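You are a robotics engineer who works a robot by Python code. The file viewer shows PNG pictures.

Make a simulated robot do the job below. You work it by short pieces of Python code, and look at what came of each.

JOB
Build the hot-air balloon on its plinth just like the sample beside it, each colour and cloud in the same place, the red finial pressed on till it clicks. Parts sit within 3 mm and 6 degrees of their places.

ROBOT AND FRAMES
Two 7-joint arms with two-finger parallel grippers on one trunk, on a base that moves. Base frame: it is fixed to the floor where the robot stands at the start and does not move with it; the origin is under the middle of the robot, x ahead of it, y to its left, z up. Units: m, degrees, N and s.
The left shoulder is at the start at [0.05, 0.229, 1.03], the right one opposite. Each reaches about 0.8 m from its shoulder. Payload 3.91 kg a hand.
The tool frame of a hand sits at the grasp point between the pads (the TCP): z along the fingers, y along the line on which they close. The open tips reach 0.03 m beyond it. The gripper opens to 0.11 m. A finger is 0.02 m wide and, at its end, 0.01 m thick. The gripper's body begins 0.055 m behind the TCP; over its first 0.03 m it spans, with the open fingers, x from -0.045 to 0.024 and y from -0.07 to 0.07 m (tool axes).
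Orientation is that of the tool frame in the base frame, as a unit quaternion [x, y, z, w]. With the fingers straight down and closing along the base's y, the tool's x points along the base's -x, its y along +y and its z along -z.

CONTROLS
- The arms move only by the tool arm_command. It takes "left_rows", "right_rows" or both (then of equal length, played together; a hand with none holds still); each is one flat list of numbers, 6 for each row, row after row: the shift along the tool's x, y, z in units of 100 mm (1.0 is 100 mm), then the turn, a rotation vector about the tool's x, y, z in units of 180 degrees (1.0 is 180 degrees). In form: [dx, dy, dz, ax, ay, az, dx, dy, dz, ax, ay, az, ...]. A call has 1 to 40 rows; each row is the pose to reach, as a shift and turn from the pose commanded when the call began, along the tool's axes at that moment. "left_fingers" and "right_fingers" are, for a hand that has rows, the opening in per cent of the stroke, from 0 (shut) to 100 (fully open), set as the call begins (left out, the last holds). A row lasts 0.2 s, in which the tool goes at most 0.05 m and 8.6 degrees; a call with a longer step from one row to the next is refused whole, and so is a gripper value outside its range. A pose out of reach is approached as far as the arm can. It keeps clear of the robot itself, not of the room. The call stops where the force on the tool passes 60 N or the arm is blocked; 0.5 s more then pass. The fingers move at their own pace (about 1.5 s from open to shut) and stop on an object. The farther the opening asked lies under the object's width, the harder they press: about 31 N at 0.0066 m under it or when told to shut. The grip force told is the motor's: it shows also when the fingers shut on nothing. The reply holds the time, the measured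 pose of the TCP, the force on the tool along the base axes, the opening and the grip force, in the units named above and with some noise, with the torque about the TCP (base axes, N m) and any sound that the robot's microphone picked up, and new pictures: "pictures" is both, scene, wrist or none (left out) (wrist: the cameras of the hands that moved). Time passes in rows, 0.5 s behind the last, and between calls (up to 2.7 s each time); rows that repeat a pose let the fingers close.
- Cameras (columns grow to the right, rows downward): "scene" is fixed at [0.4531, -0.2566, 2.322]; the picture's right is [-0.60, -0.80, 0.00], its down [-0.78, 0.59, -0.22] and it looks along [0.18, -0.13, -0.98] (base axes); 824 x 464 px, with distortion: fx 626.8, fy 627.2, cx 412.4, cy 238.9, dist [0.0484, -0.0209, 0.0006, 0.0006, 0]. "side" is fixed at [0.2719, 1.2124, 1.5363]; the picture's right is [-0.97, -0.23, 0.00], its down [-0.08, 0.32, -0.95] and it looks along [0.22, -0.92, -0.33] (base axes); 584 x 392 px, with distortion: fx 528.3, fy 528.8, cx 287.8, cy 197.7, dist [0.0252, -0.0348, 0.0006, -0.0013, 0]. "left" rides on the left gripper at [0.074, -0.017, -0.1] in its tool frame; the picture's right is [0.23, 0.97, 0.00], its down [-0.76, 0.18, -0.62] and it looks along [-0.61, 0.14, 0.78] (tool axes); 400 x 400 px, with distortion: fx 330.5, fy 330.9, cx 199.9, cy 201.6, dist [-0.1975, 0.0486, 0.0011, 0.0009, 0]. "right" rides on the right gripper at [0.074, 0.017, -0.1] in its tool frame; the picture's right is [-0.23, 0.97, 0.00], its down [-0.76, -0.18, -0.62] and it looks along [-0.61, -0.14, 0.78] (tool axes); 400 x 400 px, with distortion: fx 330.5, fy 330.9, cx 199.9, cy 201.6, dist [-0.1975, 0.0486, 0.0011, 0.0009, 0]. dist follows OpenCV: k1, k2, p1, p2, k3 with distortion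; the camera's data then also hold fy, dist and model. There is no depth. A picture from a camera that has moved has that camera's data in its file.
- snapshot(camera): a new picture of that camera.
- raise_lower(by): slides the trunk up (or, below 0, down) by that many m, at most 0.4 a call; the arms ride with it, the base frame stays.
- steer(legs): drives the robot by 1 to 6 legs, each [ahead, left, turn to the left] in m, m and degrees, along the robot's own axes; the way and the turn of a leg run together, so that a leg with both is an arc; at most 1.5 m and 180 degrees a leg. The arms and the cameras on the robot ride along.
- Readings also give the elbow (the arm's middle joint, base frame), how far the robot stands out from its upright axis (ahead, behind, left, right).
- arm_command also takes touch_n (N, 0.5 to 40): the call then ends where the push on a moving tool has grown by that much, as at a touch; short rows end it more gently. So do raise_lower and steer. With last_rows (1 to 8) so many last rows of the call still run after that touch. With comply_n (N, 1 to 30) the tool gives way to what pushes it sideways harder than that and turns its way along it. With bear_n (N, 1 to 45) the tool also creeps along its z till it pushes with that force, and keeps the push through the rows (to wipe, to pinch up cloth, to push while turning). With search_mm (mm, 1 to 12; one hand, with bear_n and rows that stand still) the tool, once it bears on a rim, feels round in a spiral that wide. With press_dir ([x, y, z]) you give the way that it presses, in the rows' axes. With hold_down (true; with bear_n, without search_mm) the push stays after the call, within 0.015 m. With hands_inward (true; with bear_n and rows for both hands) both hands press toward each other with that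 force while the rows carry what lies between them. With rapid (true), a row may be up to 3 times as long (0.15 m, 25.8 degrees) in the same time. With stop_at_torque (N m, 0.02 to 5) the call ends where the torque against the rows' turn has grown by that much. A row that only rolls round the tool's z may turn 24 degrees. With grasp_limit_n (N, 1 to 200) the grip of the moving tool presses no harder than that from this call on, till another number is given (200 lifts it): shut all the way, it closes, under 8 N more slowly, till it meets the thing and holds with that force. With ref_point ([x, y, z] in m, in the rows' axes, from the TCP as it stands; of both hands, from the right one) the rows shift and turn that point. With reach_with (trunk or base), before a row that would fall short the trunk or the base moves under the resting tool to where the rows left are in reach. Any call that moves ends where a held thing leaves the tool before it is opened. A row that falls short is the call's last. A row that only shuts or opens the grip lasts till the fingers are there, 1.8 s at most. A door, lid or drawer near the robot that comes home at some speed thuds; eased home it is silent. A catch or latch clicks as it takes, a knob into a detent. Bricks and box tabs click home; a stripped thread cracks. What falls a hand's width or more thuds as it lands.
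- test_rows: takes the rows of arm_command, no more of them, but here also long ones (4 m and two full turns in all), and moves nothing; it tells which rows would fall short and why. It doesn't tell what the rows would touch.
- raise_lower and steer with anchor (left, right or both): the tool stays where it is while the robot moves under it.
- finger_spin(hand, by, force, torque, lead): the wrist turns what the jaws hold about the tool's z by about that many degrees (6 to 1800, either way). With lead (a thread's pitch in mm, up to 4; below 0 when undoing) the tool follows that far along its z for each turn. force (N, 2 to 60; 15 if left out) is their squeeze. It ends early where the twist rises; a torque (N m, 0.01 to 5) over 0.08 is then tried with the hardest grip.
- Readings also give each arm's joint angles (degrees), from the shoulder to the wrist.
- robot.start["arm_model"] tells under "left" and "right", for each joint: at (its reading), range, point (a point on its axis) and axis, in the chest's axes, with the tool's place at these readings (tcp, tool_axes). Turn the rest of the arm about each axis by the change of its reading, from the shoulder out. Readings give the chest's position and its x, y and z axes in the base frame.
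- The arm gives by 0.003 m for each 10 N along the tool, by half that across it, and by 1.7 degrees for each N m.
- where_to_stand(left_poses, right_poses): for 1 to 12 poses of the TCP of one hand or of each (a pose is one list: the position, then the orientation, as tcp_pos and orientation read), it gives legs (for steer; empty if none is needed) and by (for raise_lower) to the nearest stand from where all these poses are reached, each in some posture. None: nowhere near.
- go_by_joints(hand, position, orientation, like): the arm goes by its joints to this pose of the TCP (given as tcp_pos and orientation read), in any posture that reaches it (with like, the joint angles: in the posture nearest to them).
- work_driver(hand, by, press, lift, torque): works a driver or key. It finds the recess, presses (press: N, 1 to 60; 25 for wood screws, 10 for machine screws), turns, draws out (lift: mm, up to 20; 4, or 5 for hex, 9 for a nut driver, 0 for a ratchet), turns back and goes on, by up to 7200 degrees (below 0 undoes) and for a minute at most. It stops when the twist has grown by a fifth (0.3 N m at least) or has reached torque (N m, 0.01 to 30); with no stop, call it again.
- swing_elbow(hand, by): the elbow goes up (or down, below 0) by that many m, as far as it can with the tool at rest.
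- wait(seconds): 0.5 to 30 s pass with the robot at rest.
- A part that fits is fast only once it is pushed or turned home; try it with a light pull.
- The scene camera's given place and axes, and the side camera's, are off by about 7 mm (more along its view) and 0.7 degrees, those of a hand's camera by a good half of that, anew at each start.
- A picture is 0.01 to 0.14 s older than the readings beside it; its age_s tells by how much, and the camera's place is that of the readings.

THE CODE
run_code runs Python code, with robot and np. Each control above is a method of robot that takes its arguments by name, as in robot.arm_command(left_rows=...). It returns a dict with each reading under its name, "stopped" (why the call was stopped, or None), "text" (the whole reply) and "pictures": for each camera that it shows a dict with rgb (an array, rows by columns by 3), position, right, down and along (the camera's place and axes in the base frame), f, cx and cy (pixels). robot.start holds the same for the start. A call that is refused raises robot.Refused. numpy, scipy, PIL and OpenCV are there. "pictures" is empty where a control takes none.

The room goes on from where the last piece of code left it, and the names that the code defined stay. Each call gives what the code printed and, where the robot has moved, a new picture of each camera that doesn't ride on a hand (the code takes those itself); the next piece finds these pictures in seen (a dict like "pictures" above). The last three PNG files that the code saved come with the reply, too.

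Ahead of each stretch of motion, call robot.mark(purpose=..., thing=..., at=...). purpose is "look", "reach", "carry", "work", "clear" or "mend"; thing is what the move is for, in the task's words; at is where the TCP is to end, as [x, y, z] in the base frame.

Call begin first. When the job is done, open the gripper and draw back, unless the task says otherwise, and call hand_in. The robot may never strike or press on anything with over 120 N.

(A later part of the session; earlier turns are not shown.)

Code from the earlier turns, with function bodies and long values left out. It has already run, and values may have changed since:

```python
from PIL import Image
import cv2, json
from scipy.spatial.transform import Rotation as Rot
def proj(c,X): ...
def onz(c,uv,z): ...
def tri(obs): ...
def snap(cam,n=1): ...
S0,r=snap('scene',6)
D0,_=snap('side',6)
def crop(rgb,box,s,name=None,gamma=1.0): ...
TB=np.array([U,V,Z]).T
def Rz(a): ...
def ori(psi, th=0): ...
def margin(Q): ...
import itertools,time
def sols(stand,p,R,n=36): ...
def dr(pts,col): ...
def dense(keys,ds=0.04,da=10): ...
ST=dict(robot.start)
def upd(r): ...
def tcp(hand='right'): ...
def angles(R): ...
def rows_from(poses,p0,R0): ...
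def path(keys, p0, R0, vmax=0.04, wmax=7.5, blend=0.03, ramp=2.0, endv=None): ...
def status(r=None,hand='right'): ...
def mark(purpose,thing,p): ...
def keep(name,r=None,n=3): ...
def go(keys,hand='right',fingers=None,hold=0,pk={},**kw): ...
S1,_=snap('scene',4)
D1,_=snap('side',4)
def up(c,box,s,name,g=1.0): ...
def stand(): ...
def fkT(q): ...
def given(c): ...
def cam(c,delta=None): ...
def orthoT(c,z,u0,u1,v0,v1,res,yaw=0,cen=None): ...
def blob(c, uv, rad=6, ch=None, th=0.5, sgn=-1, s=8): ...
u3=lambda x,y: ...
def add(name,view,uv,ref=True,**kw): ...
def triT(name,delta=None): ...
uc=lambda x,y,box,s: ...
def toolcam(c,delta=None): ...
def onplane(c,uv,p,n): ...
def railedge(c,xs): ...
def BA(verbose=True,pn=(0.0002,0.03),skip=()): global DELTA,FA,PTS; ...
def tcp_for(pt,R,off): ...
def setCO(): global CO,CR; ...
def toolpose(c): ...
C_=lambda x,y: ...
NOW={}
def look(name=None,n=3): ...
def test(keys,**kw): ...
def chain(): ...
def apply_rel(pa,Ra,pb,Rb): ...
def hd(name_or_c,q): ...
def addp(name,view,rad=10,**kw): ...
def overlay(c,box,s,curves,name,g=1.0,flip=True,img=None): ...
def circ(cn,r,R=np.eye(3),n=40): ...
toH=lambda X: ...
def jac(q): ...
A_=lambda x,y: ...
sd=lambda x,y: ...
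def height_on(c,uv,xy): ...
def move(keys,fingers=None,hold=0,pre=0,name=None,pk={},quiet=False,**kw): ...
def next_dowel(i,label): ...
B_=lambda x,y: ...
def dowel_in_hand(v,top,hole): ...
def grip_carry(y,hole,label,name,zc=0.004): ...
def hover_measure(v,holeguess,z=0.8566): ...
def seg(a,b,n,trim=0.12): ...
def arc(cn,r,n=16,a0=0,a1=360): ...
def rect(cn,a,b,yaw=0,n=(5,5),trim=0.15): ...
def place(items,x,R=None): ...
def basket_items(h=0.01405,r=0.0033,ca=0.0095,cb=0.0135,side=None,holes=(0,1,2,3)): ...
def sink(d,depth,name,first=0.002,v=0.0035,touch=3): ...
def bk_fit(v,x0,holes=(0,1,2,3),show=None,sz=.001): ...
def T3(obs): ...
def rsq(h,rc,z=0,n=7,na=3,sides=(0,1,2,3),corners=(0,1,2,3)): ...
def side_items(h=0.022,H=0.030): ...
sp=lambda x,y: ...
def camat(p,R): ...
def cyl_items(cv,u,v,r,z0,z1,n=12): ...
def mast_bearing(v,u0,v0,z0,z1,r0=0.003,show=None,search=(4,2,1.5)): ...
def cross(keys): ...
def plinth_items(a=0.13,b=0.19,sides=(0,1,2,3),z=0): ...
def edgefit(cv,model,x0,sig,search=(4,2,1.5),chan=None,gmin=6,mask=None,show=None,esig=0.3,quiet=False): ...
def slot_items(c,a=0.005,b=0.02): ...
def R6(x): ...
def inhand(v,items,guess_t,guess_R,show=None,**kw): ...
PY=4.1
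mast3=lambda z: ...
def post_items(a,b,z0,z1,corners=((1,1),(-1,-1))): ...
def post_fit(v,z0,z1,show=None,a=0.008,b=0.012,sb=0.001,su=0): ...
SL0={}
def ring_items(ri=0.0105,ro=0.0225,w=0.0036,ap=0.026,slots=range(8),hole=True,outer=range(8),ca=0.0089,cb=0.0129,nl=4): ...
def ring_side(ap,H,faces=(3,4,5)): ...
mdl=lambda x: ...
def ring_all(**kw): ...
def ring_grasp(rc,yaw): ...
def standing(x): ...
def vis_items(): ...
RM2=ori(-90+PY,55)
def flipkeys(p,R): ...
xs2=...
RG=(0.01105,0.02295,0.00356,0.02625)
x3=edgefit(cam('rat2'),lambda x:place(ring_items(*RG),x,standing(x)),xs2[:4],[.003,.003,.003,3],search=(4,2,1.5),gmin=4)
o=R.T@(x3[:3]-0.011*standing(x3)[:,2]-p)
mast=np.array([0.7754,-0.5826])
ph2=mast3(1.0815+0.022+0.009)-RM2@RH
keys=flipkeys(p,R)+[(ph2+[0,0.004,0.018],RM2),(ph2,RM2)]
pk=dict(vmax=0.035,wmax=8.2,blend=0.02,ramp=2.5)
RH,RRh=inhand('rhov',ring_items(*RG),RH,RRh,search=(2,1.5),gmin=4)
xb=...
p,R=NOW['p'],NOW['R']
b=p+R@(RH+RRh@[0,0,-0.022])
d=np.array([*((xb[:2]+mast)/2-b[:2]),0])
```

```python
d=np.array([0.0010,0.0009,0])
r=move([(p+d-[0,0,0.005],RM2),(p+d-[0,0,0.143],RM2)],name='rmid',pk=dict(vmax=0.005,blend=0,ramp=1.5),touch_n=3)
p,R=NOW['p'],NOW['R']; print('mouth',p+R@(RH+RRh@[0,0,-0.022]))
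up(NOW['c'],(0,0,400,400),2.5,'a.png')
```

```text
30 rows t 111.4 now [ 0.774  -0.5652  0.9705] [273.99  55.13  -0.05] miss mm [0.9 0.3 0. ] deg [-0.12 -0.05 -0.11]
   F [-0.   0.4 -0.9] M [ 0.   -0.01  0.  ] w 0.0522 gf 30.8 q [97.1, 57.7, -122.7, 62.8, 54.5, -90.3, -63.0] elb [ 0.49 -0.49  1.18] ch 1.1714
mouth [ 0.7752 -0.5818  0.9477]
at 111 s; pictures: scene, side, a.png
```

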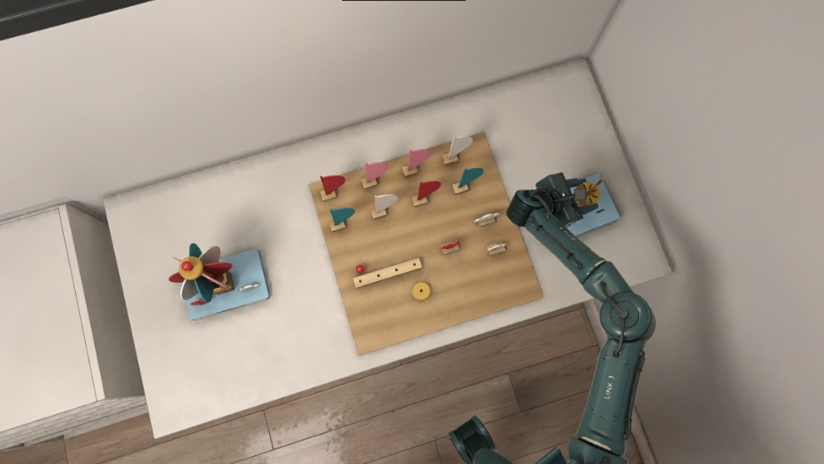

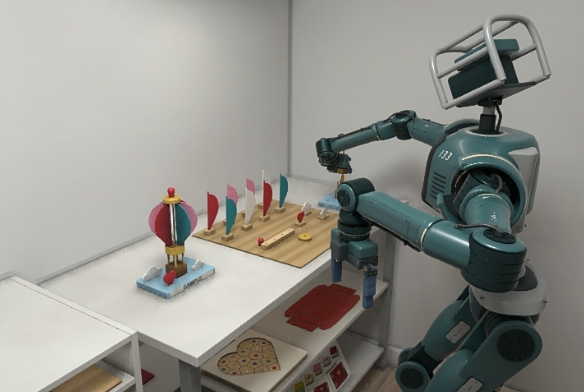

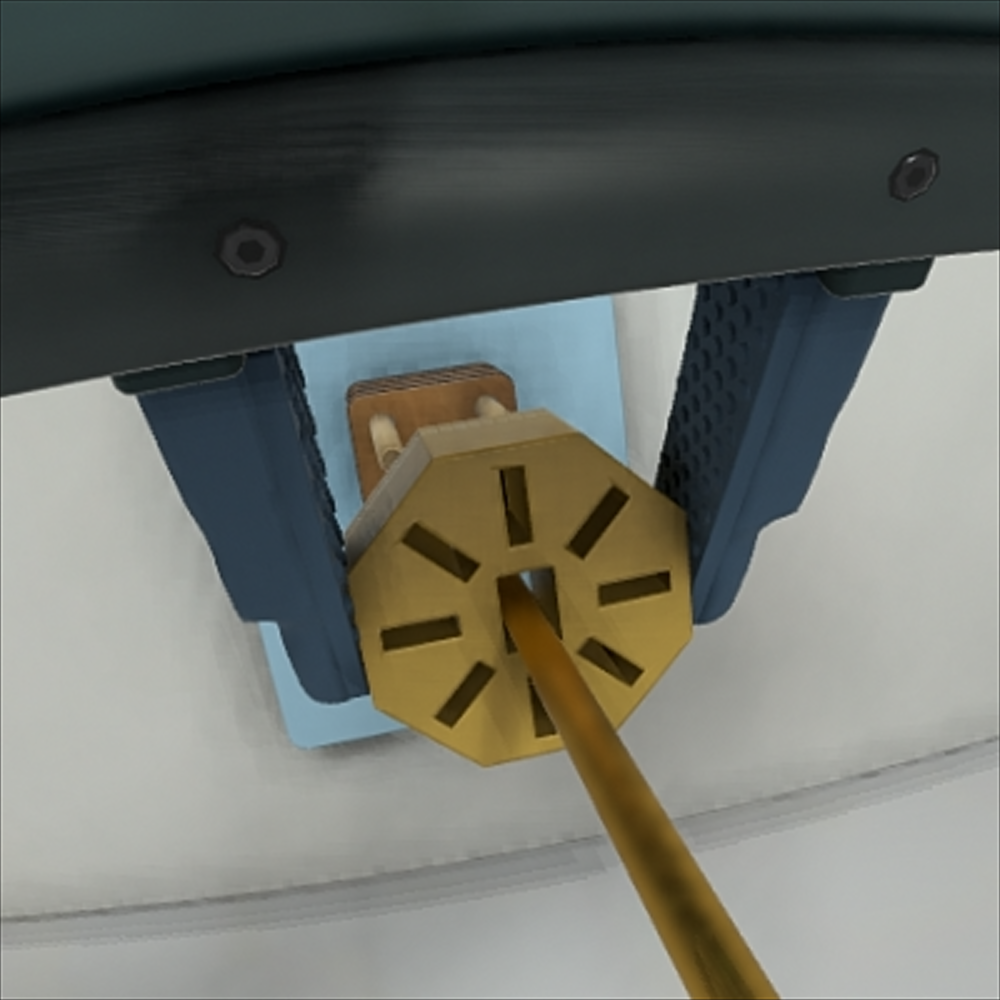

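```python
cv=cam('rmid'); p,R=NOW['p'],NOW['R']; b=p+R@(RH+RRh@[0,0,-0.022])
for r_ in (0.00275,0.0028):
    xm=edgefit(cv,lambda x:cyl_items(cv,x[0],x[1],r_,1.0,1.034,16),mast,[.003,.003],chan=(0.5,0.5,-1),search=(8,4,2),gmin=4); print(xm-b[:2])
xb=edgefit(cv,lambda x:place(rsq(0.0219,0.004,sides=(0,),corners=(0,1))+rsq(0.0219,0.004,sides=(1,),corners=()),x),[*mast,0.8708,PY],[.003,.003,0.0003,0.5],show=('a.png',None),search=(2,1.5)); print(xb[:2]-b[:2])
```

```text
fit 0.7728 -0.57982 | sd 0.0001 0.0003 n 32 / 32 mad 0.11
[-0.0024  0.002 ]
fit 0.77324 -0.58087 | sd 0.0001 0.0003 n 32 / 32 mad 0.08
[-0.0019  0.001 ]
fit 0.77444 -0.58223 0.87082 4.1314 | sd 0.0001 0.0001 0.0003 0.3 n 17 / 20 mad 0.17
[-0.0007 -0.0004]
at 111 s; pictures: a.png
```

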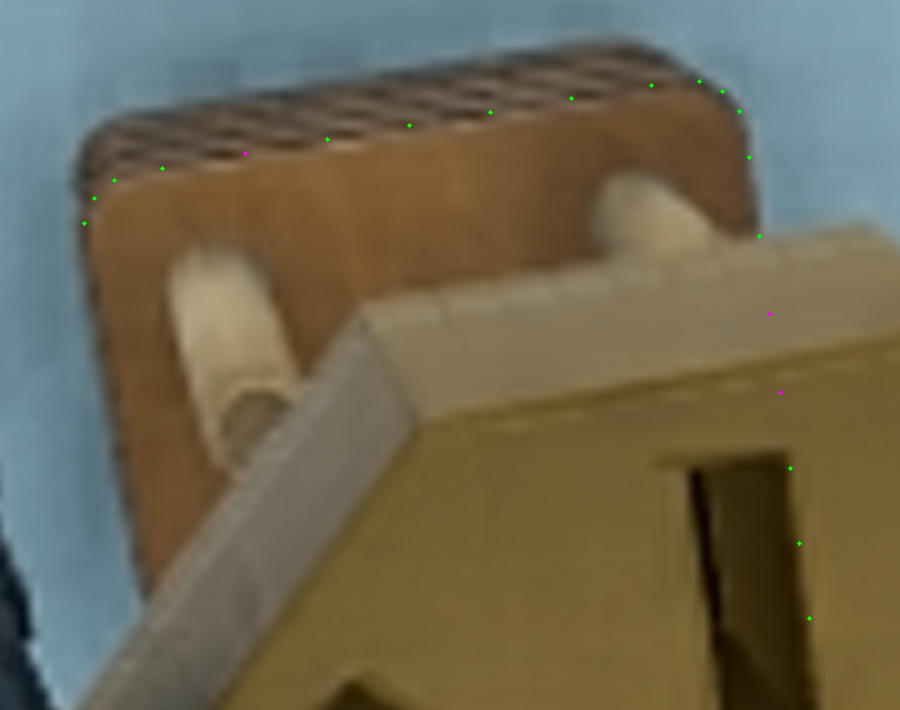

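```python
d=np.array([-0.0015,-0.0003,0])
r=move([(p+d-[0,0,0.006],RM2),(p+d-[0,0,0.046],RM2)],name='rdown',pk=dict(vmax=0.003,blend=0,ramp=1.0),touch_n=5)
p,R=NOW['p'],NOW['R']; print('bottom',p+R@(RH+RRh@[0,0,-0.022]))
rh_,rr_=inhand('rdown',ring_items(*RG,slots=(0,1,2,3,4,5,7),hole=False),RH,RRh,search=(2,1.5),gmin=4); print(rh_-RH,p+R@rh_,np.round(Rot.from_matrix(R@rr_).as_euler('ZYX',degrees=True),2))
up(NOW['c'],(80,60,300,290),5,'a.png')
```

```text
17 rows t 115.1 now [ 0.7723 -0.5648  0.9332] [274.13  54.91  -0.28] miss mm [-0.2  0.6  8.6] deg [ 0.11 -0.27  0.03]
   F [-0.  -0.9  1.1] M [-0.03  0.05 -0.01] w 0.0522 gf 30.9 q [91.7, 56.4, -122.0, 60.6, 54.7, -86.8, -60.1] elb [ 0.5  -0.48  1.17] ch 1.1713
    ["stopped in row 16 (right hand): the force on the tool changed by as much as was asked; the commanded pose now lies on the row's line, as far along as the tool got"]
bottom [ 0.7736 -0.5814  0.9103]
fit 0.77348 -0.58145 0.93233 -0.023694 0.098341 -0.029046 | sd 4e-05 7e-05 0.0001 0.08 0.2 0.2 n 101 / 102 mad 0.11
[ 0. -0. -0.] [ 0.7735 -0.5814  0.9323] [ 4.12 -0.13  0.16]
at 115 s; pictures: scene, side, a.png
```

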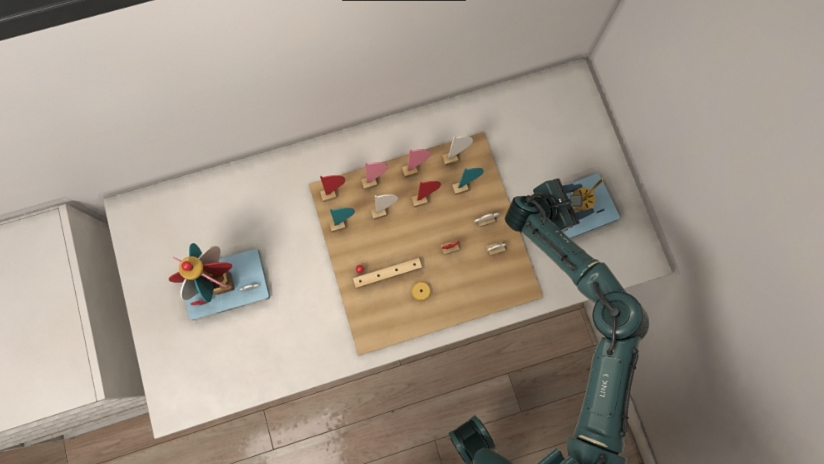

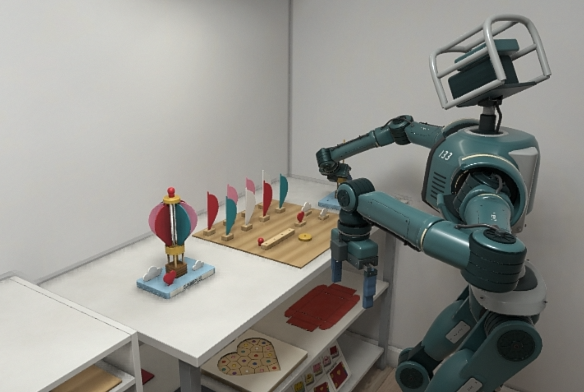

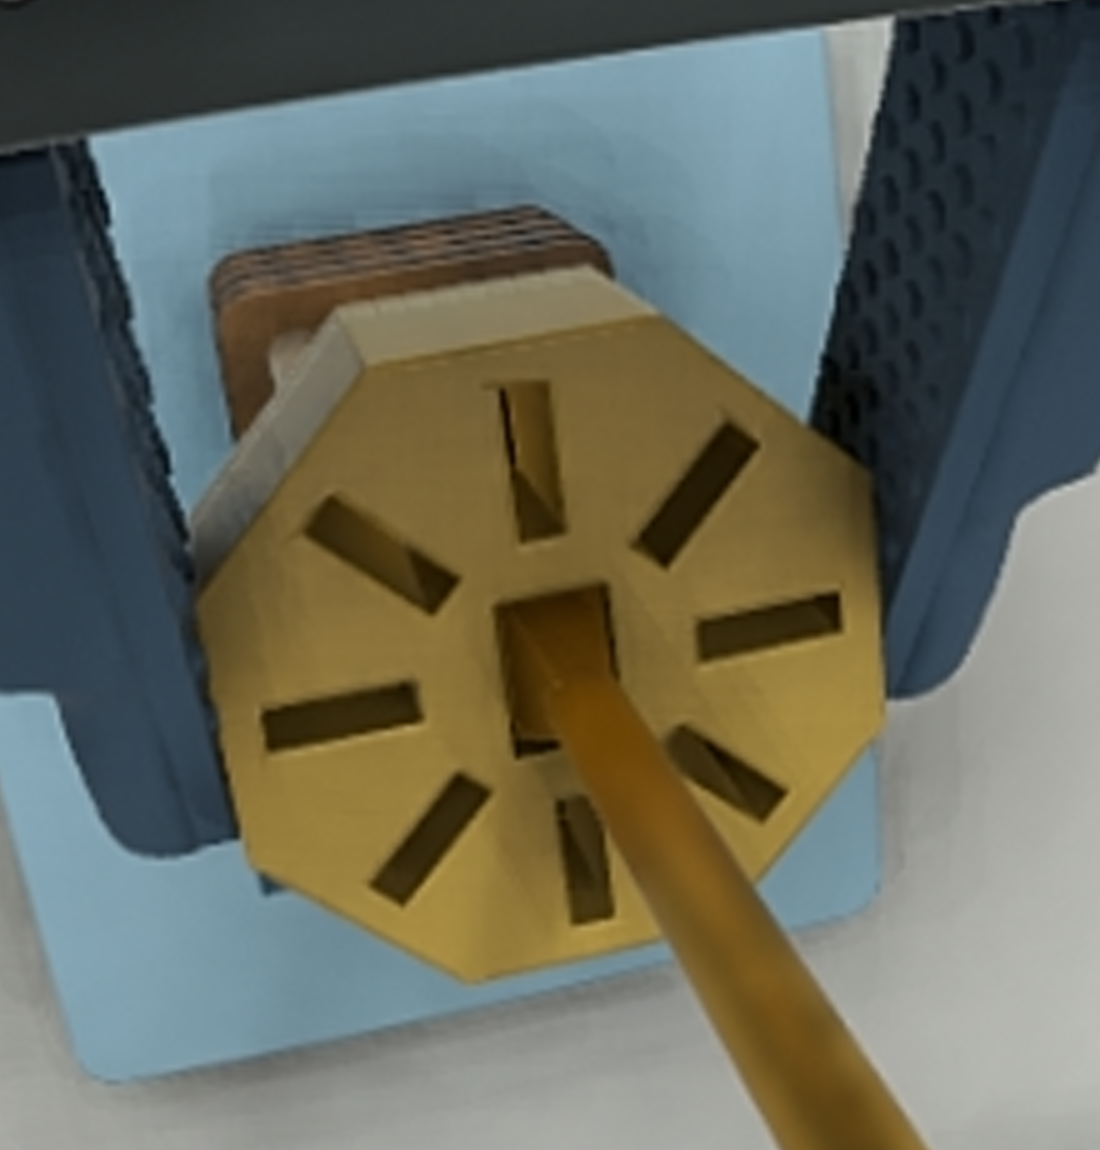

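```python
p,R=NOW['p'],NOW['R']; pe=p-0.075*R[:,2]+[0,0.0,0.015]
mark('clear','yellow ring',pe)
move([(p-0.03*R[:,2],R),(pe,ori(-90+PY,48))],fingers=60,pre=3,name='rclear',pk=dict(vmax=0.025,ramp=1.5,blend=0.01))
up(NOW['c'],(0,0,400,400),2.5,'a.png')
ch=np.array(ST['chest position'])*[1,1,0]
for z in (0.05,0.2): print(z,[np.round(onz(S0,(x,463),z)-ch,2)[:2].tolist() for x in (330,400,450,500,550)])
print('knee',tri([(S1,(460,446)),(D1,(412.5,378))]), ch)
print(ST['stands out'])
cv=cam('rhov'); e=lambda x,y:np.array([400-x/2.5-.5,400-y/2.5-.5])
print('table right edge',[onz(cv,e(*a),0.823) for a in ((40,730),(500,655),(950,598))],'front edge',[onz(cv,e(*a),0.823) for a in ((40,730),(10,600))])
S3,_=snap('scene',4); crop(S3['rgb'],(380,380,700,464),4,'b.png',0.7)
```

```text
8 rows t 117.4 now [ 0.768  -0.5066  0.9904] [273.98  48.1    0.24] miss mm [ 0.3 -3.  -0.9] deg [-0.12  0.23 -0.12]
   F [0.1 0.7 0.3] M [-0.01 -0.05  0.  ] w 0.0662 gf 0.2 q [99.4, 57.1, -116.6, 69.0, 59.0, -97.2, -62.0] elb [ 0.49 -0.48  1.2 ] ch 1.1713
0.05 [[0.34, 0.28], [0.19, 0.09], [0.09, -0.05], [-0.01, -0.19], [-0.11, -0.32]]
0.2 [[0.34, 0.25], [0.2, 0.07], [0.11, -0.06], [0.01, -0.18], [-0.08, -0.31]]
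knee (array([ 0.2205, -0.2582,  0.4369]), [array([2. , 2.5]), array([-2.8, -0.1])]) [ 0.0712 -0.1454  0.    ]
[0.571, 0.295, 0.602, 0.628]
table right edge [array([ 0.5612, -0.7523,  0.823 ]), array([ 0.8159, -0.741 ,  0.823 ]), array([ 1.1162, -0.7549,  0.823 ])] front edge [array([ 0.5612, -0.7523,  0.823 ]), array([ 0.5646, -0.676 ,  0.823 ])]
at 117 s; pictures: scene, side, a.png, b.png
```

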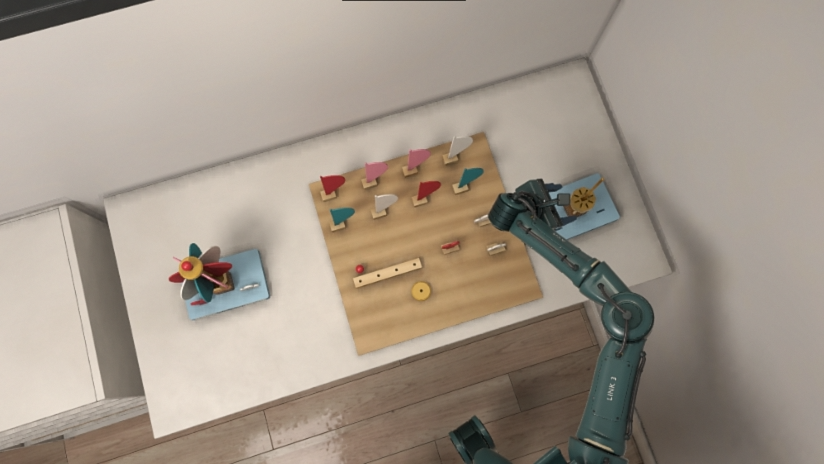

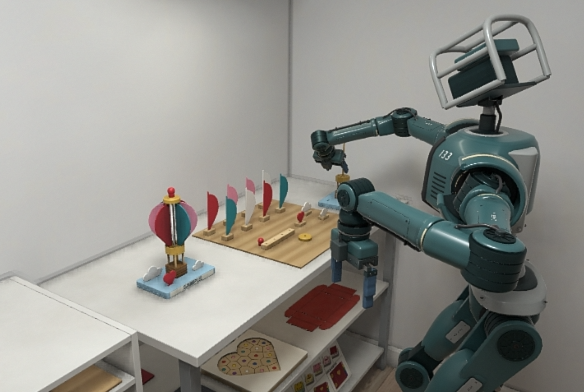

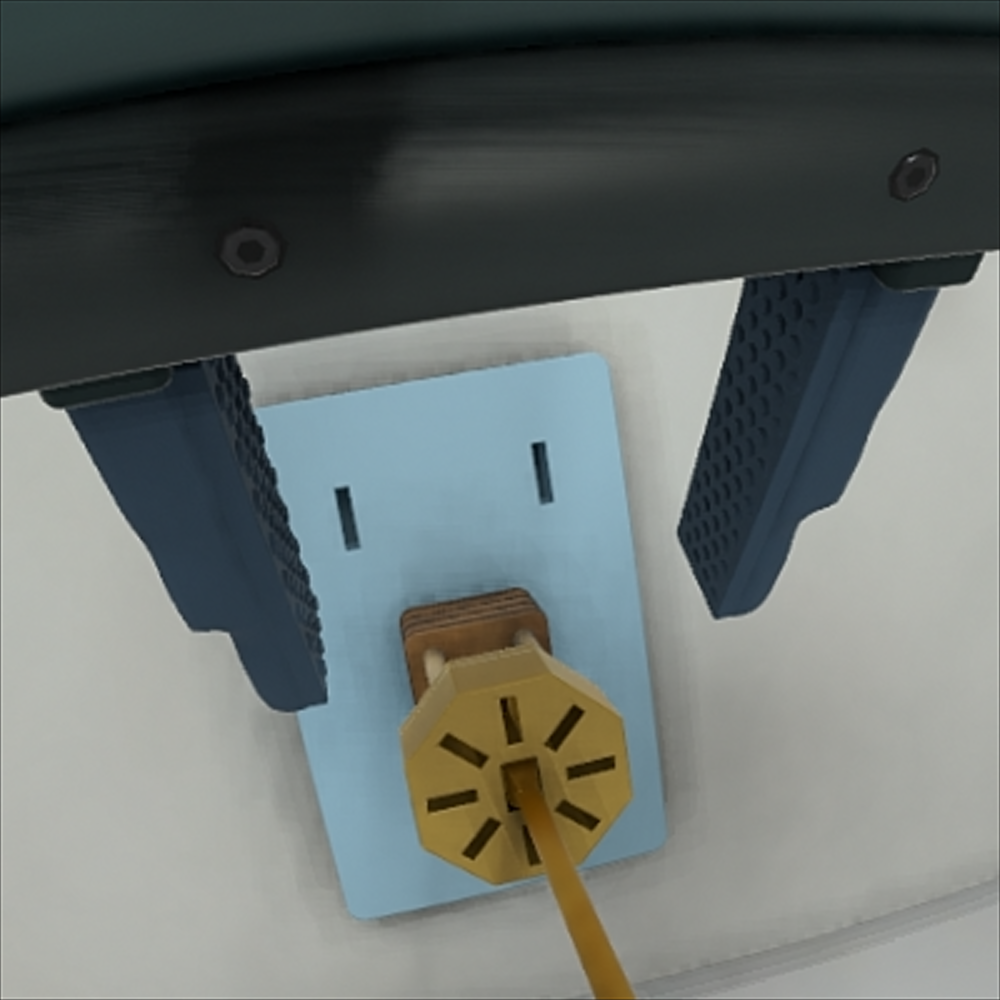

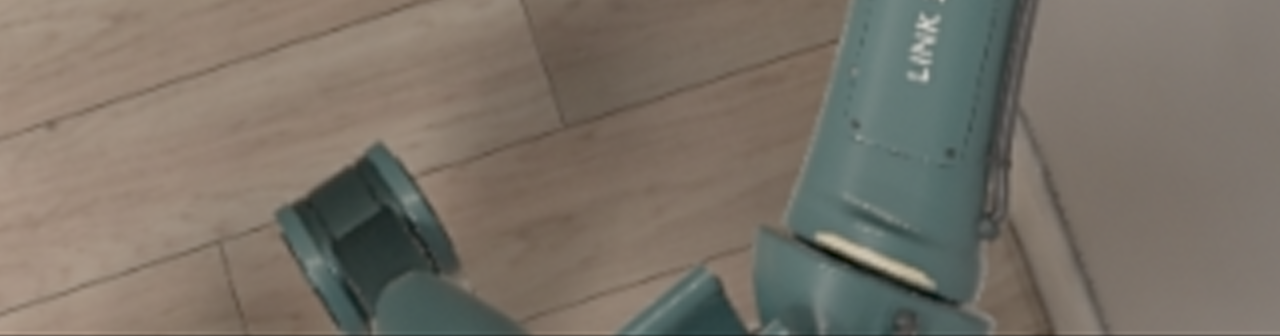

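```python
def hit(v,uv,axis,val):
    n=np.zeros(3);n[axis]=1; return onplane(cam(v),uv,n*val,n)
print('wall corner',[hit('bhov',u3(925,780),0,ub) for ub in (1.15,1.17)], T3([('bhov',u3(937,985)),('bway',u3(590,925))]))
print('table corner',hit('bhov',u3(905,955),2,0.823),hit('bmid',u3(878,731),2,0.823))
def box_items(cv,c,a,b,h,yaw=0,n=4,trim=0.15):
    # top face centre c; edges of the faces that the camera sees
    R=Rz(yaw); C=np.array([[a,b,0],[-a,b,0],[-a,-b,0],[a,-b,0]])/2@R.T+c; D=C-[0,0,h]; o=cv['position']; it=[]
    N=[R@[0,1,0],R@[-1,0,0],R@[0,-1,0],R@[1,0,0]]; vis=[(o-C[i])@N[i]>0.003 for i in range(4)]
    for i in range(4):
        it.append((*seg(C[i],C[(i+1)%4],n+2*(i%2),trim),0))
        if vis[i]: it.append((*seg(D[i],D[(i+1)%4],n+2*(i%2),trim),0))
        if vis[i] or vis[i-1]: it.append((*seg(C[i],D[i],3,0.2),0))
    return it
HB=[]
for v,c0 in (('h1',(0.909,-0.233)),('bpre',(0.909,-0.233)),('bat',(0.909,-0.233)),('in1',(0.909,-0.233)),('h1',(0.909,-0.339)),('in1',(0.909,-0.127)),('d3at',(0.909,-0.021)),('in1',(0.993,-0.339))):
    cv=cam(v)
    x=edgefit(cv,lambda x:box_items(cv,x[:3],*x[3:6]),[*c0,0.8425,0.024,0.036,0.0158],[.003,.003,0,.002,.002,.002],search=(5,3,2,1.5),show=('a.png',None) if (v,c0[1])==('bat',-0.233) else None,gmin=5)
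cv=cam('in1')
def planeimg(cv,u,v0,v1,z0,z1,res):
    vs=np.arange(v1,v0,-res); zs=np.arange(z1,z0,-res); zz,vv=np.meshgrid(zs,vs,indexing='ij')
    p=proj(cv,np.stack([np.full_like(zz,u),vv,zz],-1).reshape(-1,3)).reshape(*zz.shape,2).astype(np.float32)
    o=np.clip(cv2.remap(np.asarray(cv['rgb'],np.float32),p[...,0],p[...,1],cv2.INTER_CUBIC),0,255).astype(np.uint8)
    for v in np.arange(np.ceil(v0*100)/100,v1,0.01):
        x=int(round((v1-v)/res)); cv2.line(o,(x,0),(x,12),(0,0,255),1); cv2.putText(o,'%d'%round(v*1000),(x-18,26),0,0.4,(0,0,255))
    for z in np.arange(np.ceil(z0*100)/100,z1,0.01):
        y=int(round((z1-z)/res)); cv2.line(o,(0,y),(12,y),(0,0,255),1); cv2.putText(o,'%d'%round(z*1000),(14,y+4),0,0.4,(0,0,255))
    return o
Image.fromarray(planeimg(cv,0.9075,-0.30,-0.21,0.825,0.995,0.00015)).save('b.png')
```

```text
wall corner [array([ 1.15  , -0.7747,  0.9282]), array([ 1.17  , -0.7827,  0.9197])] (array([ 1.2027, -0.7889,  0.7757]), [array([2.9, 7. ]), array([-3.9, -5.2])])
table corner [ 1.1463 -0.7527  0.823 ] [ 1.138  -0.7524  0.823 ]
fit 0.9087 -0.23245 0.8425 0.023936 0.033813 0.015752 | sd 0.0001 9e-05 0 0.0002 0.0002 0.0002 n 28 / 32 mad 0.15
fit 0.90901 -0.23298 0.8425 0.024596 0.033743 0.01551 | sd 0.0001 0.0001 0 0.0003 0.0002 0.0001 n 36 / 39 mad 0.15
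fit 0.90847 -0.23223 0.8425 0.02439 0.034019 0.015621 | sd 0.0003 0.0002 0 0.0003 0.0002 0.0001 n 34 / 39 mad 0.18
fit 0.90905 -0.23305 0.8425 0.023877 0.033803 0.015996 | sd 0.0003 0.0002 0 0.0005 0.0003 0.0003 n 31 / 39 mad 0.16
fit 0.90868 -0.33722 0.8425 0.02383 0.033925 0.015883 | sd 0.0001 9e-05 0 0.0002 0.0002 0.0002 n 34 / 39 mad 0.13
fit 0.90777 -0.12823 0.8425 0.02212 0.033358 0.015896 | sd 0.0002 0.0001 0 0.0005 0.0002 0.0003 n 39 / 39 mad 0.15
fit 0.90714 -0.02284 0.8425 0.024537 0.033584 0.015711 | sd 0.0003 0.0001 0 0.0005 0.0003 0.0002 n 32 / 39 mad 0.12
fit 0.98918 -0.33778 0.8425 0.02449 0.033942 0.016191 | sd 0.0003 0.0002 0 0.0007 0.0004 0.0004 n 35 / 39 mad 0.17
at 117 s; pictures: a.png, b.png
```

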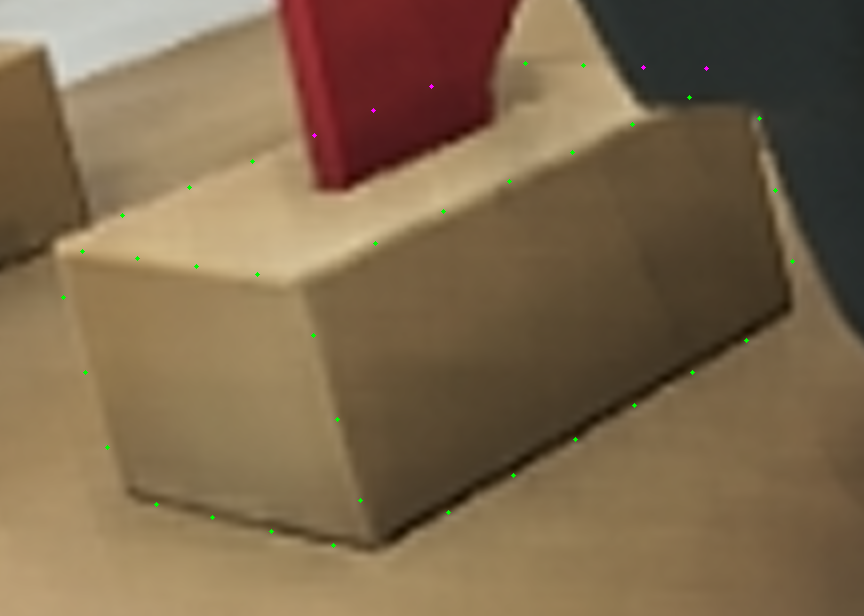

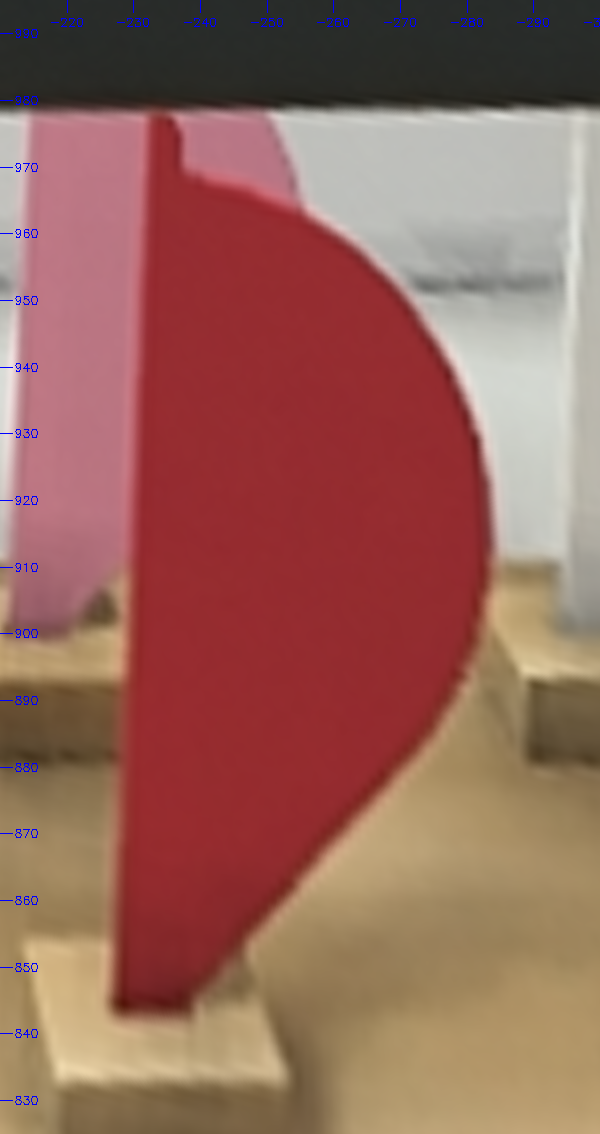

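```python
mast=np.array([0.7745,-0.5820])
GV=[-0.0228,-0.1277,-0.2326,-0.3375]; GU=[0.9088,0.989]
def gp_(g,z): return (mast[0]+0.0434*np.cos(np.radians(g)),mast[1]+0.0434*np.sin(np.radians(g)),z)
def dpc(stand,keys,q0=None,verbose=False):
    path=dense(keys,0.06,20); prev=None; hist=[]
    for p,a in path:
        Q,Et=sols(stand,p,ori(*a),48)
        if len(Q):
            El=(Et-[stand[0],stand[1],stand[3]])@Rz(stand[2])
            ok=(Et[:,1]>-0.68)&((Et[:,2]>1.08)|(Et[:,0]<0.5))&(np.hypot(El[:,0],El[:,1])>0.27)&(El[:,1]<-0.14)&(Q[:,5]<0)
            Q=Q[ok];Et=Et[ok]
        if len(Q)==0: return 1e3,(p,a)
        m=margin(Q); c=(np.maximum(0,30-m)/10)**2+(np.maximum(0,30-np.abs(Q[:,5]))/10)**2
        if prev is None: C=c+(0 if q0 is None else ((Q-q0)**2).sum(1)/400); B=None
        else:
            M=prev[1][:,None]+((prev[0][:,None]-Q[None])**2).sum(2)/1000; B=M.argmin(0); C=M.min(0)+c
        prev=(Q,C); hist.append((Q,Et,B))
    i=C.argmin(); tot=C[i]; seq=[]
    for Q,Et,B in hist[::-1]:
        seq.append((Q[i],Et[i]))
        if B is not None: i=B[i]
    seq=seq[::-1]
    if verbose:
        for (p,a),(q,e) in list(zip(path,seq))[::verbose]: print(np.round(p,2),np.round(a),np.round(q),np.round(e,2))
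    return tot,seq
KB=[((0.81,-0.365,0.875),(270,30)),((0.80,-0.51,0.89),(274,30)),((0.775,-0.26,0.88),(270,30)),((0.735,-0.38,0.875),(270,0)),((0.70,-0.55,0.95),(274,0)),((0.75,-0.645,0.89),(274,0)),
((0.72,-0.55,1.15),(270,0)),((0.989,-0.37,1.1),(270,0)),((0.989,-0.37,0.95),(270,0)),((0.989,-0.05,1.1),(270,0)),((0.989,-0.05,0.95),(270,0)),((0.9,-0.3,1.15),(270,0)),(gp_(319,1.2),(319,0)),(gp_(319,1.04),(319,0)),(gp_(184,1.2),(184,0)),(gp_(49,1.04),(49,0)),((0.696,-0.168,0.9),(200,0)),((0.696,-0.168,0.86),(200,0)),((0.79,-0.043,0.875),(200,0)),((0.775,-0.582,1.12),(200,0))]
res=[];t=time.time()
for st in itertools.product([0.245],[-0.24,-0.18,-0.12,-0.06],[40,48,56,64],[1.17,1.23,1.27]):
    a=dpc(st,KB); res.append((round(float(a[0]),1),st,None if a[0]<1e3 else np.round(a[1][0],2).tolist()))
res.sort(key=lambda x:x[0]); print(time.time()-t)
for r_ in res[:10]: print(r_)
_=dpc(res[0][1],KB,verbose=4)
```

```text
7.548516273498535
(107.8, (0.245, -0.06, 40, 1.27), None)
(115.8, (0.245, -0.12, 40, 1.23), None)
(120.9, (0.245, -0.06, 40, 1.23), None)
(169.9, (0.245, -0.06, 48, 1.27), None)
(174.8, (0.245, -0.18, 48, 1.27), None)
(177.9, (0.245, -0.12, 48, 1.27), None)
(178.7, (0.245, -0.06, 40, 1.17), None)
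(183.6, (0.245, -0.12, 40, 1.17), None)
(195.7, (0.245, -0.18, 48, 1.23), None)
(197.5, (0.245, -0.06, 48, 1.23), None)
[ 0.81 -0.36  0.88] [270  30] [ -7.  84. -31.  93.  60. -76. -33.] [ 0.64 -0.43  1.23]
[ 0.8  -0.46  0.89] [273.  30.] [-28. 105. -38.  93.  74. -45. -34.] [ 0.66 -0.41  1.32]
[ 0.78 -0.26  0.88] [270.  30.] [ 11.  73. -41. 102.  53. -94. -23.] [ 0.65 -0.4   1.17]
[ 0.73 -0.42  0.89] [271.   0.] [ 25. 110. -90. 103. 106. -26. -69.] [ 0.59 -0.46  1.35]
[ 0.72 -0.58  0.93] [274.   0.] [  73.  122. -119.   79.  112.  -51. -108.] [ 0.49 -0.51  1.3 ]
[ 0.74 -0.61  0.99] [272.   0.] [  87.  127. -107.   73.   98.  -72. -108.] [ 0.47 -0.51  1.27]
[ 0.76 -0.52  1.14] [270.   0.] [ 82. 127. -78.  89.  95. -96. -88.] [ 0.47 -0.51  1.3 ]
[ 0.94 -0.4   1.11] [270.   0.] [ 18.  89.  -9.  59.  85. -96. -81.] [ 0.65 -0.43  1.27]
[ 0.99 -0.37  0.95] [270.   0.] [ 55.  69. -62.  32.  88. -77. -90.] [ 0.7  -0.35  1.21]
[ 0.99 -0.16  1.05] [270.   0.] [  92.   62. -100.   54.   95.  -84.  -58.] [ 0.73 -0.3   1.27]
[ 0.99 -0.05  1.  ] [270.   0.] [ 85.  45. -99.  41.  97. -79. -54.] [ 0.74 -0.21  1.25]
[ 0.94 -0.18  1.05] [270.   0.] [ 77.  72. -77.  72.  86. -89. -50.] [ 0.7  -0.35  1.25]
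[ 0.88 -0.35  1.16] [278.   0.] [ 35. 106. -37.  83. 103. -91. -75.] [ 0.6  -0.45  1.34]
[ 0.82 -0.56  1.19] [311.   0.] [  50.  120.  -62.   63.  110.  -92. -142.] [ 0.53 -0.48  1.37]
[ 0.81 -0.61  1.04] [319.   0.] [  89.  115.  -99.   57.   96.  -82. -158.] [ 0.53 -0.5   1.27]
[ 0.76 -0.6   1.13] [242.   0.] [ 76. 126. -80.  72.  98. -91. -75.] [ 0.48 -0.51  1.31]
[ 0.74 -0.58  1.18] [165.   0.] [ 77. 130. -72.  78.  97. -99.   5.] [ 0.45 -0.51  1.32]
[ 0.78 -0.56  1.09] [88.  0.] [ 69. 124. -86.  78. 104. -79.  85.] [ 0.49 -0.5   1.33]
[ 0.78 -0.45  1.01] [87.  0.] [ 47. 121. -87.  97. 110. -54. 104.] [ 0.53 -0.48  1.37]
[ 0.72 -0.26  0.94] [162.   0.] [ 15. 107. -60. 122.  80. -44.  82.] [ 0.62 -0.44  1.34]
[ 0.73 -0.13  0.86] [200.   0.] [ 28.  74. -62. 112.  62. -67.  60.] [ 0.66 -0.39  1.18]
[ 0.79 -0.15  0.92] [200.   0.] [ 16.  77. -36. 108.  71. -76.  46.] [ 0.65 -0.41  1.19]
[ 0.78 -0.37  1.02] [200.   0.] [ 51. 117. -79. 108. 100. -62.  10.] [ 0.54 -0.48  1.35]
[ 0.78 -0.58  1.12] [200.   0.] [ 79. 124. -82.  73.  96. -91. -31.] [ 0.48 -0.51  1.3 ]
at 117 s; pictures: none, as the robot has not moved
```

```python
print(dpc((0.25,-0.10,42,1.23),KB)[0])
p=NOW['p']
mark('reach','big cloud',p)
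r=upd(robot.raise_lower(by=0.06,anchor='right')); status(r)
r=upd(robot.steer(legs=[[0.1235,-0.0583,22.5]],anchor='right')); status(r); print(stand(),ST['stands out'])
look('standB'); print(NOW['p']-p,np.round(angles(NOW['R']),2))
```

```text
136.84137256573763
t 119.0 p [ 0.77   -0.5049  0.9887] ang [274.11  48.12   0.25] F [-0.0604 -0.1279 -0.2   ] M [ 0.    0.   -0.01] w 0.0662 gf 0.1
   q [92.8, 54.5, -118.7, 65.5, 60.3, -90.7, -57.8] elbow [ 0.5062 -0.4758  1.2311] chest z 1.2291 stopped None
t 123.0 p [ 0.7712 -0.5005  0.9891] ang [274.5   47.67   0.22] F [0.1139 0.5719 0.5   ] M [0.006  0.0128 0.    ] w 0.0662 gf 0.1
   q [95.4, 119.6, -114.7, 115.1, 40.9, -102.7, -52.7] elbow [ 0.5314 -0.5299  1.2091] chest z 1.2293 stopped None
(np.float64(0.2510935505039694), np.float64(-0.09788681675951344), 42.9, np.float64(1.2293)) [0.355, 0.295, 0.602, 0.698]
[ 0.0023  0.0071 -0.0013] [274.43  47.72   0.19]
at 123 s; pictures: scene, side
```

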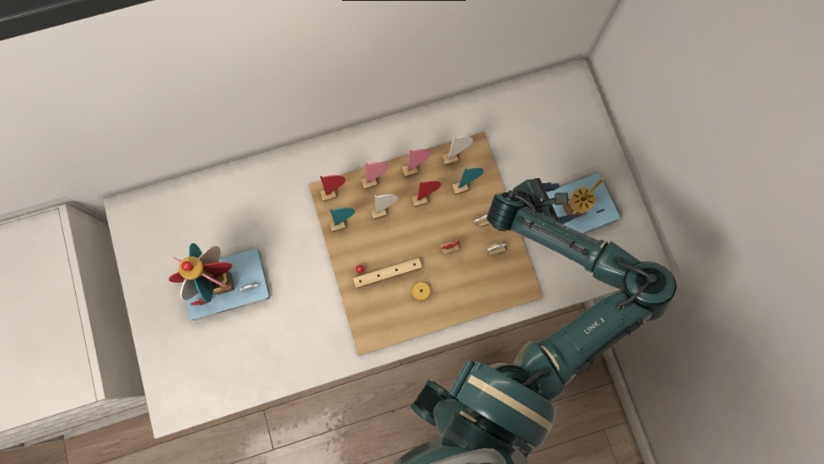

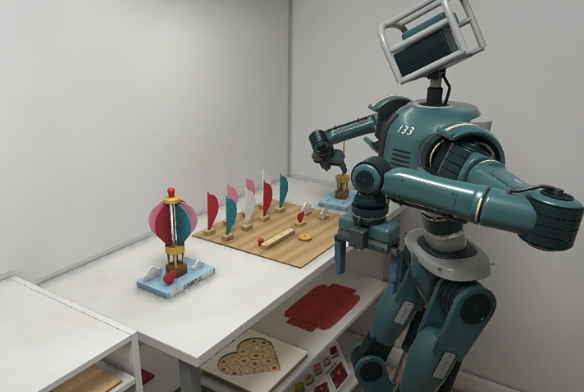

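```python
def ring_fit(v,x0,slots=range(8),outer=range(8),show=None,hole=False,tilt=0,sz=.002,search=(4,2,1.5),**kw):
    it=ring_items(*RG,slots=slots,outer=outer,hole=hole)
    return edgefit(cam(v),lambda x:place(it,x,R6(x)),[*x0[:4],0,0],[.003,.003,sz,2,tilt,tilt],search=search,gmin=4,show=show,**kw)
for v in ('rclear','standB'):
    xr=ring_fit(v,[*mast,0.9323,PY],slots=(0,1,2,3,4,5,7),tilt=1)
    cv=cam(v)
    for n in 'BH':
        g=np.array([*mast,xr[2]-0.0913])+Rz(PY)@SL0[n]
        x=edgefit(cv,lambda x:place(slot_items([0,0,0],x[4],x[5]),x),[*g,PY,0.0045,0.021],[.003,.003,0,1.5,.002,.002],search=(3,2,1.5),quiet=True)
        print('  ',n,Rz(-PY)@(x[:3]-xr[:3]),np.round(x[3:],5))
CH={}
for nm,v,c0,b in (('big','standA',(0.811,-0.374),0.042),('big','in1',(0.811,-0.374),0.042),('small','standA',(0.735,-0.374),0.042),('heart','standA',(0.772,-0.268),0.042),('heart','in1',(0.772,-0.268),0.042),('heart','d4pre',(0.772,-0.268),0.042),('heart','bpre',(0.772,-0.268),0.042)):
    cv=cam(v); print(nm,v,end=' ')
    x=edgefit(cv,lambda x:box_items(cv,x[:3],x[3],x[4],x[5]),[*c0,0.8366,0.024,b,0.010],[.004,.004,0,.002,.002,.002],search=(5,3,2,1.5),gmin=5)
ims=[planeimg(cam('standA'),0.811,-0.415,-0.335,0.825,0.885,0.00016),planeimg(cam('in1'),0.811,-0.415,-0.335,0.825,0.885,0.00016),planeimg(cam('standA'),0.735,-0.415,-0.335,0.825,0.885,0.00016)]
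D0t=dict(D0); D0t.update(position=TB.T@D0['position'],right=TB.T@D0['right'],down=TB.T@D0['down'],along=TB.T@D0['along'])
sm=TB.T@np.array([0.899,-0.0358,0]); print('sample mast',sm)
ims2=[planeimg(D0t,sm[0]+0.033,sm[1]+0.018,sm[1]+0.098,0.825,0.885,0.00016),planeimg(cam('d4pre'),0.772,-0.308,-0.228,0.825,0.885,0.00016),planeimg(D0t,sm[0]-0.029,sm[1]-0.097,sm[1]-0.017,0.825,0.885,0.00016)]
h=min(i.shape[0] for i in ims+ims2); w=min(i.shape[1] for i in ims+ims2)
Image.fromarray(np.vstack([np.hstack([i[:h,:w] for i in ims]),np.hstack([i[:h,:w] for i in ims2])])).save('a.png')
```

```text
fit 0.77399 -0.58298 0.93319 4.2656 -0.042354 0.18054 | sd 7e-05 0.0002 0.0004 0.1 0.3 0.3 n 99 / 102 mad 0.07
   B [ 0.0343  0.0571 -0.0913] [3.9398 0.0045 0.0207]
   H [-0.0312  0.0541 -0.0913] [4.0255 0.0045 0.0207]
fit 0.77301 -0.58068 0.93197 4.2222 0.0087557 -0.12106 | sd 6e-05 0.0002 0.0003 0.1 0.3 0.3 n 97 / 102 mad 0.09
   B [ 0.0343  0.0573 -0.0913] [3.6809 0.0046 0.0207]
   H [-0.0313  0.0544 -0.0913] [4.0156 0.0047 0.0206]
big standA fit 0.80532 -0.37077 0.8366 0.019684 0.039466 0.00016182 | sd 0.0003 0.0002 0 0.0006 0.0004 0.0008 n 35 / 39 mad 0.17
big in1 fit 0.81472 -0.3731 0.8366 0.022499 0.040221 0.010514 | sd 0.0003 0.0002 0 0.0006 0.0003 0.0003 n 31 / 39 mad 0.12
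small standA fit 0.73996 -0.3708 0.8366 0.024519 0.039242 0.00011318 | sd 0.0003 0.0002 0 0.0006 0.0004 0.0007 n 34 / 39 mad 0.14
heart standA fit 0.76999 -0.2661 0.8366 0.015528 0.039908 8.3723e-05 | sd 0.0007 0.0002 0 0.001 0.0003 0.0007 n 33 / 39 mad 0.1
heart in1 fit 0.77073 -0.26833 0.8366 0.015164 0.040032 0.010899 | sd 0.0002 0.0001 0 0.0004 0.0002 0.0004 n 32 / 39 mad 0.08
heart d4pre fit 0.77467 -0.26678 0.8366 0.023979 0.039897 0.01092 | sd 0.0001 0.0001 0 0.0002 0.0002 0.0002 n 32 / 39 mad 0.1
heart bpre Traceback (most recent call last):
  File "code77", line 15, in <module>
    x=edgefit(cv,lambda x:box_items(cv,x[:3],x[3],x[4],x[5]),[*c0,0.8366,0.024,b,0.010],[.004,.004,0,.002,.002,.002],search=(5,3,2,1.5),gmin=5)
  File "code51", line 23, in edgefit
    sol=least_squares(res,np.zeros(free.sum()),loss='cauchy',f_scale=max(1.0,k*0.8),jac=lambda y:np.array([(res(y+e)-res(y-e))/2e-3 for e in np.eye(len(y))*1e-3]).T); x[free]=xc[free]+sol.x*sig[free]
  File "code51", line 22, in res
    return np.r_[((proj(cv,pts(xx)[0])-tgt)*nr).sum(1)[ok]/esig,((xx-x0)[free])/sig[free]]
                   ~~~~~~~~~~~~~~~~~~~^~~~
ValueError: operands could not be broadcast together with shapes (39,2) (30,2)
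at 123 s; pictures: none, as the robot has not moved
```

```python
def box_items(cv,c,a,b,h,yaw=0,n=4,trim=0.15,c0=None,toponly=False):
    R=Rz(yaw); B=np.array([[a,b,0],[-a,b,0],[-a,-b,0],[a,-b,0]])/2; C=B@R.T+c; D=C-[0,0,h]; o=cv['position']; it=[]
    C0=np.sign(B)*[0.012,0.018,0]+(c if c0 is None else c0)
    N=[[0,1,0],[-1,0,0],[0,-1,0],[1,0,0]]; dist=np.linalg.norm(o-C0[0]); vis=[(o-C0[i])@N[i]*h/dist*330/dist>2.0 for i in range(4)] if c0 is not None else [False]*4
    vis=[(o-C0[i])@N[i]/dist**2*330*0.012>2.0 for i in range(4)]
    for i in range(4):
        it.append((*seg(C[i],C[(i+1)%4],n+2*(i%2),trim),0))
        if toponly: continue
        if vis[i]: it.append((*seg(D[i],D[(i+1)%4],n+2*(i%2),trim),0))
        if vis[i] and vis[i-1]: it.append((*seg(C[i],D[i],3,0.2),0))
    return it
for nm,v,c0 in (('big','standA',(0.814,-0.373)),('big','in1',(0.814,-0.373)),('small','standA',(0.737,-0.372)),('small','raised',(0.737,-0.372)),('heart','standA',(0.7747,-0.2675)),('heart','bpre',(0.7747,-0.2675))):
    cv=cam(v); print(nm,v,end=' '); c3=np.array([*c0,0.8376])
    x=edgefit(cv,lambda x:box_items(cv,x[:3],0.024,0.040,0.011,c0=c3),c3,[.003,.003,0],search=(3,2,1.5),gmin=5)
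ims=[planeimg(cam('standA'),0.812,-0.413,-0.333,0.825,0.885,0.00016),planeimg(cam('in1'),0.812,-0.413,-0.333,0.825,0.885,0.00016),planeimg(cam('standA'),0.735,-0.413,-0.333,0.825,0.885,0.00016)]
D0t=dict(D0); D0t.update(position=TB.T@D0['position'],right=TB.T@D0['right'],down=TB.T@D0['down'],along=TB.T@D0['along'])
sm=TB.T@np.array([0.899,-0.0358,0]); print('sample mast',sm)
ims2=[planeimg(D0t,sm[0]+0.033,sm[1]+0.018,sm[1]+0.098,0.825,0.885,0.00016),planeimg(cam('d4pre'),0.7727,-0.308,-0.228,0.825,0.885,0.00016),planeimg(D0t,sm[0]-0.029,sm[1]-0.097,sm[1]-0.017,0.825,0.885,0.00016)]
h=min(i.shape[0] for i in ims+ims2); w=min(i.shape[1] for i in ims+ims2)
Image.fromarray(np.vstack([np.hstack([i[:h,:w] for i in ims]),np.hstack([i[:h,:w] for i in ims2])])).save('a.png')
```

```text
big standA fit 0.81394 -0.37089 0.8376 | sd 0.0002 0.0003 0 n 17 / 26 mad 0.1
big in1 fit 0.8149 -0.37268 0.8376 | sd 0.0001 0.0002 0 n 21 / 33 mad 0.15
small standA fit 0.73923 -0.37091 0.8376 | sd 0.0002 0.0003 0 n 24 / 26 mad 0.15
small raised fit 0.73923 -0.37272 0.8376 | sd 0.0002 0.0003 0 n 21 / 26 mad 0.13
heart standA fit 0.77355 -0.26631 0.8376 | sd 0.0002 0.0002 0 n 21 / 26 mad 0.11
heart bpre fit 0.775 -0.26766 0.8376 | sd 9e-05 0.0002 0 n 24 / 24 mad 0.48
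sample mast [0.8585 0.2693 0.    ]
at 123 s; pictures: a.png
```

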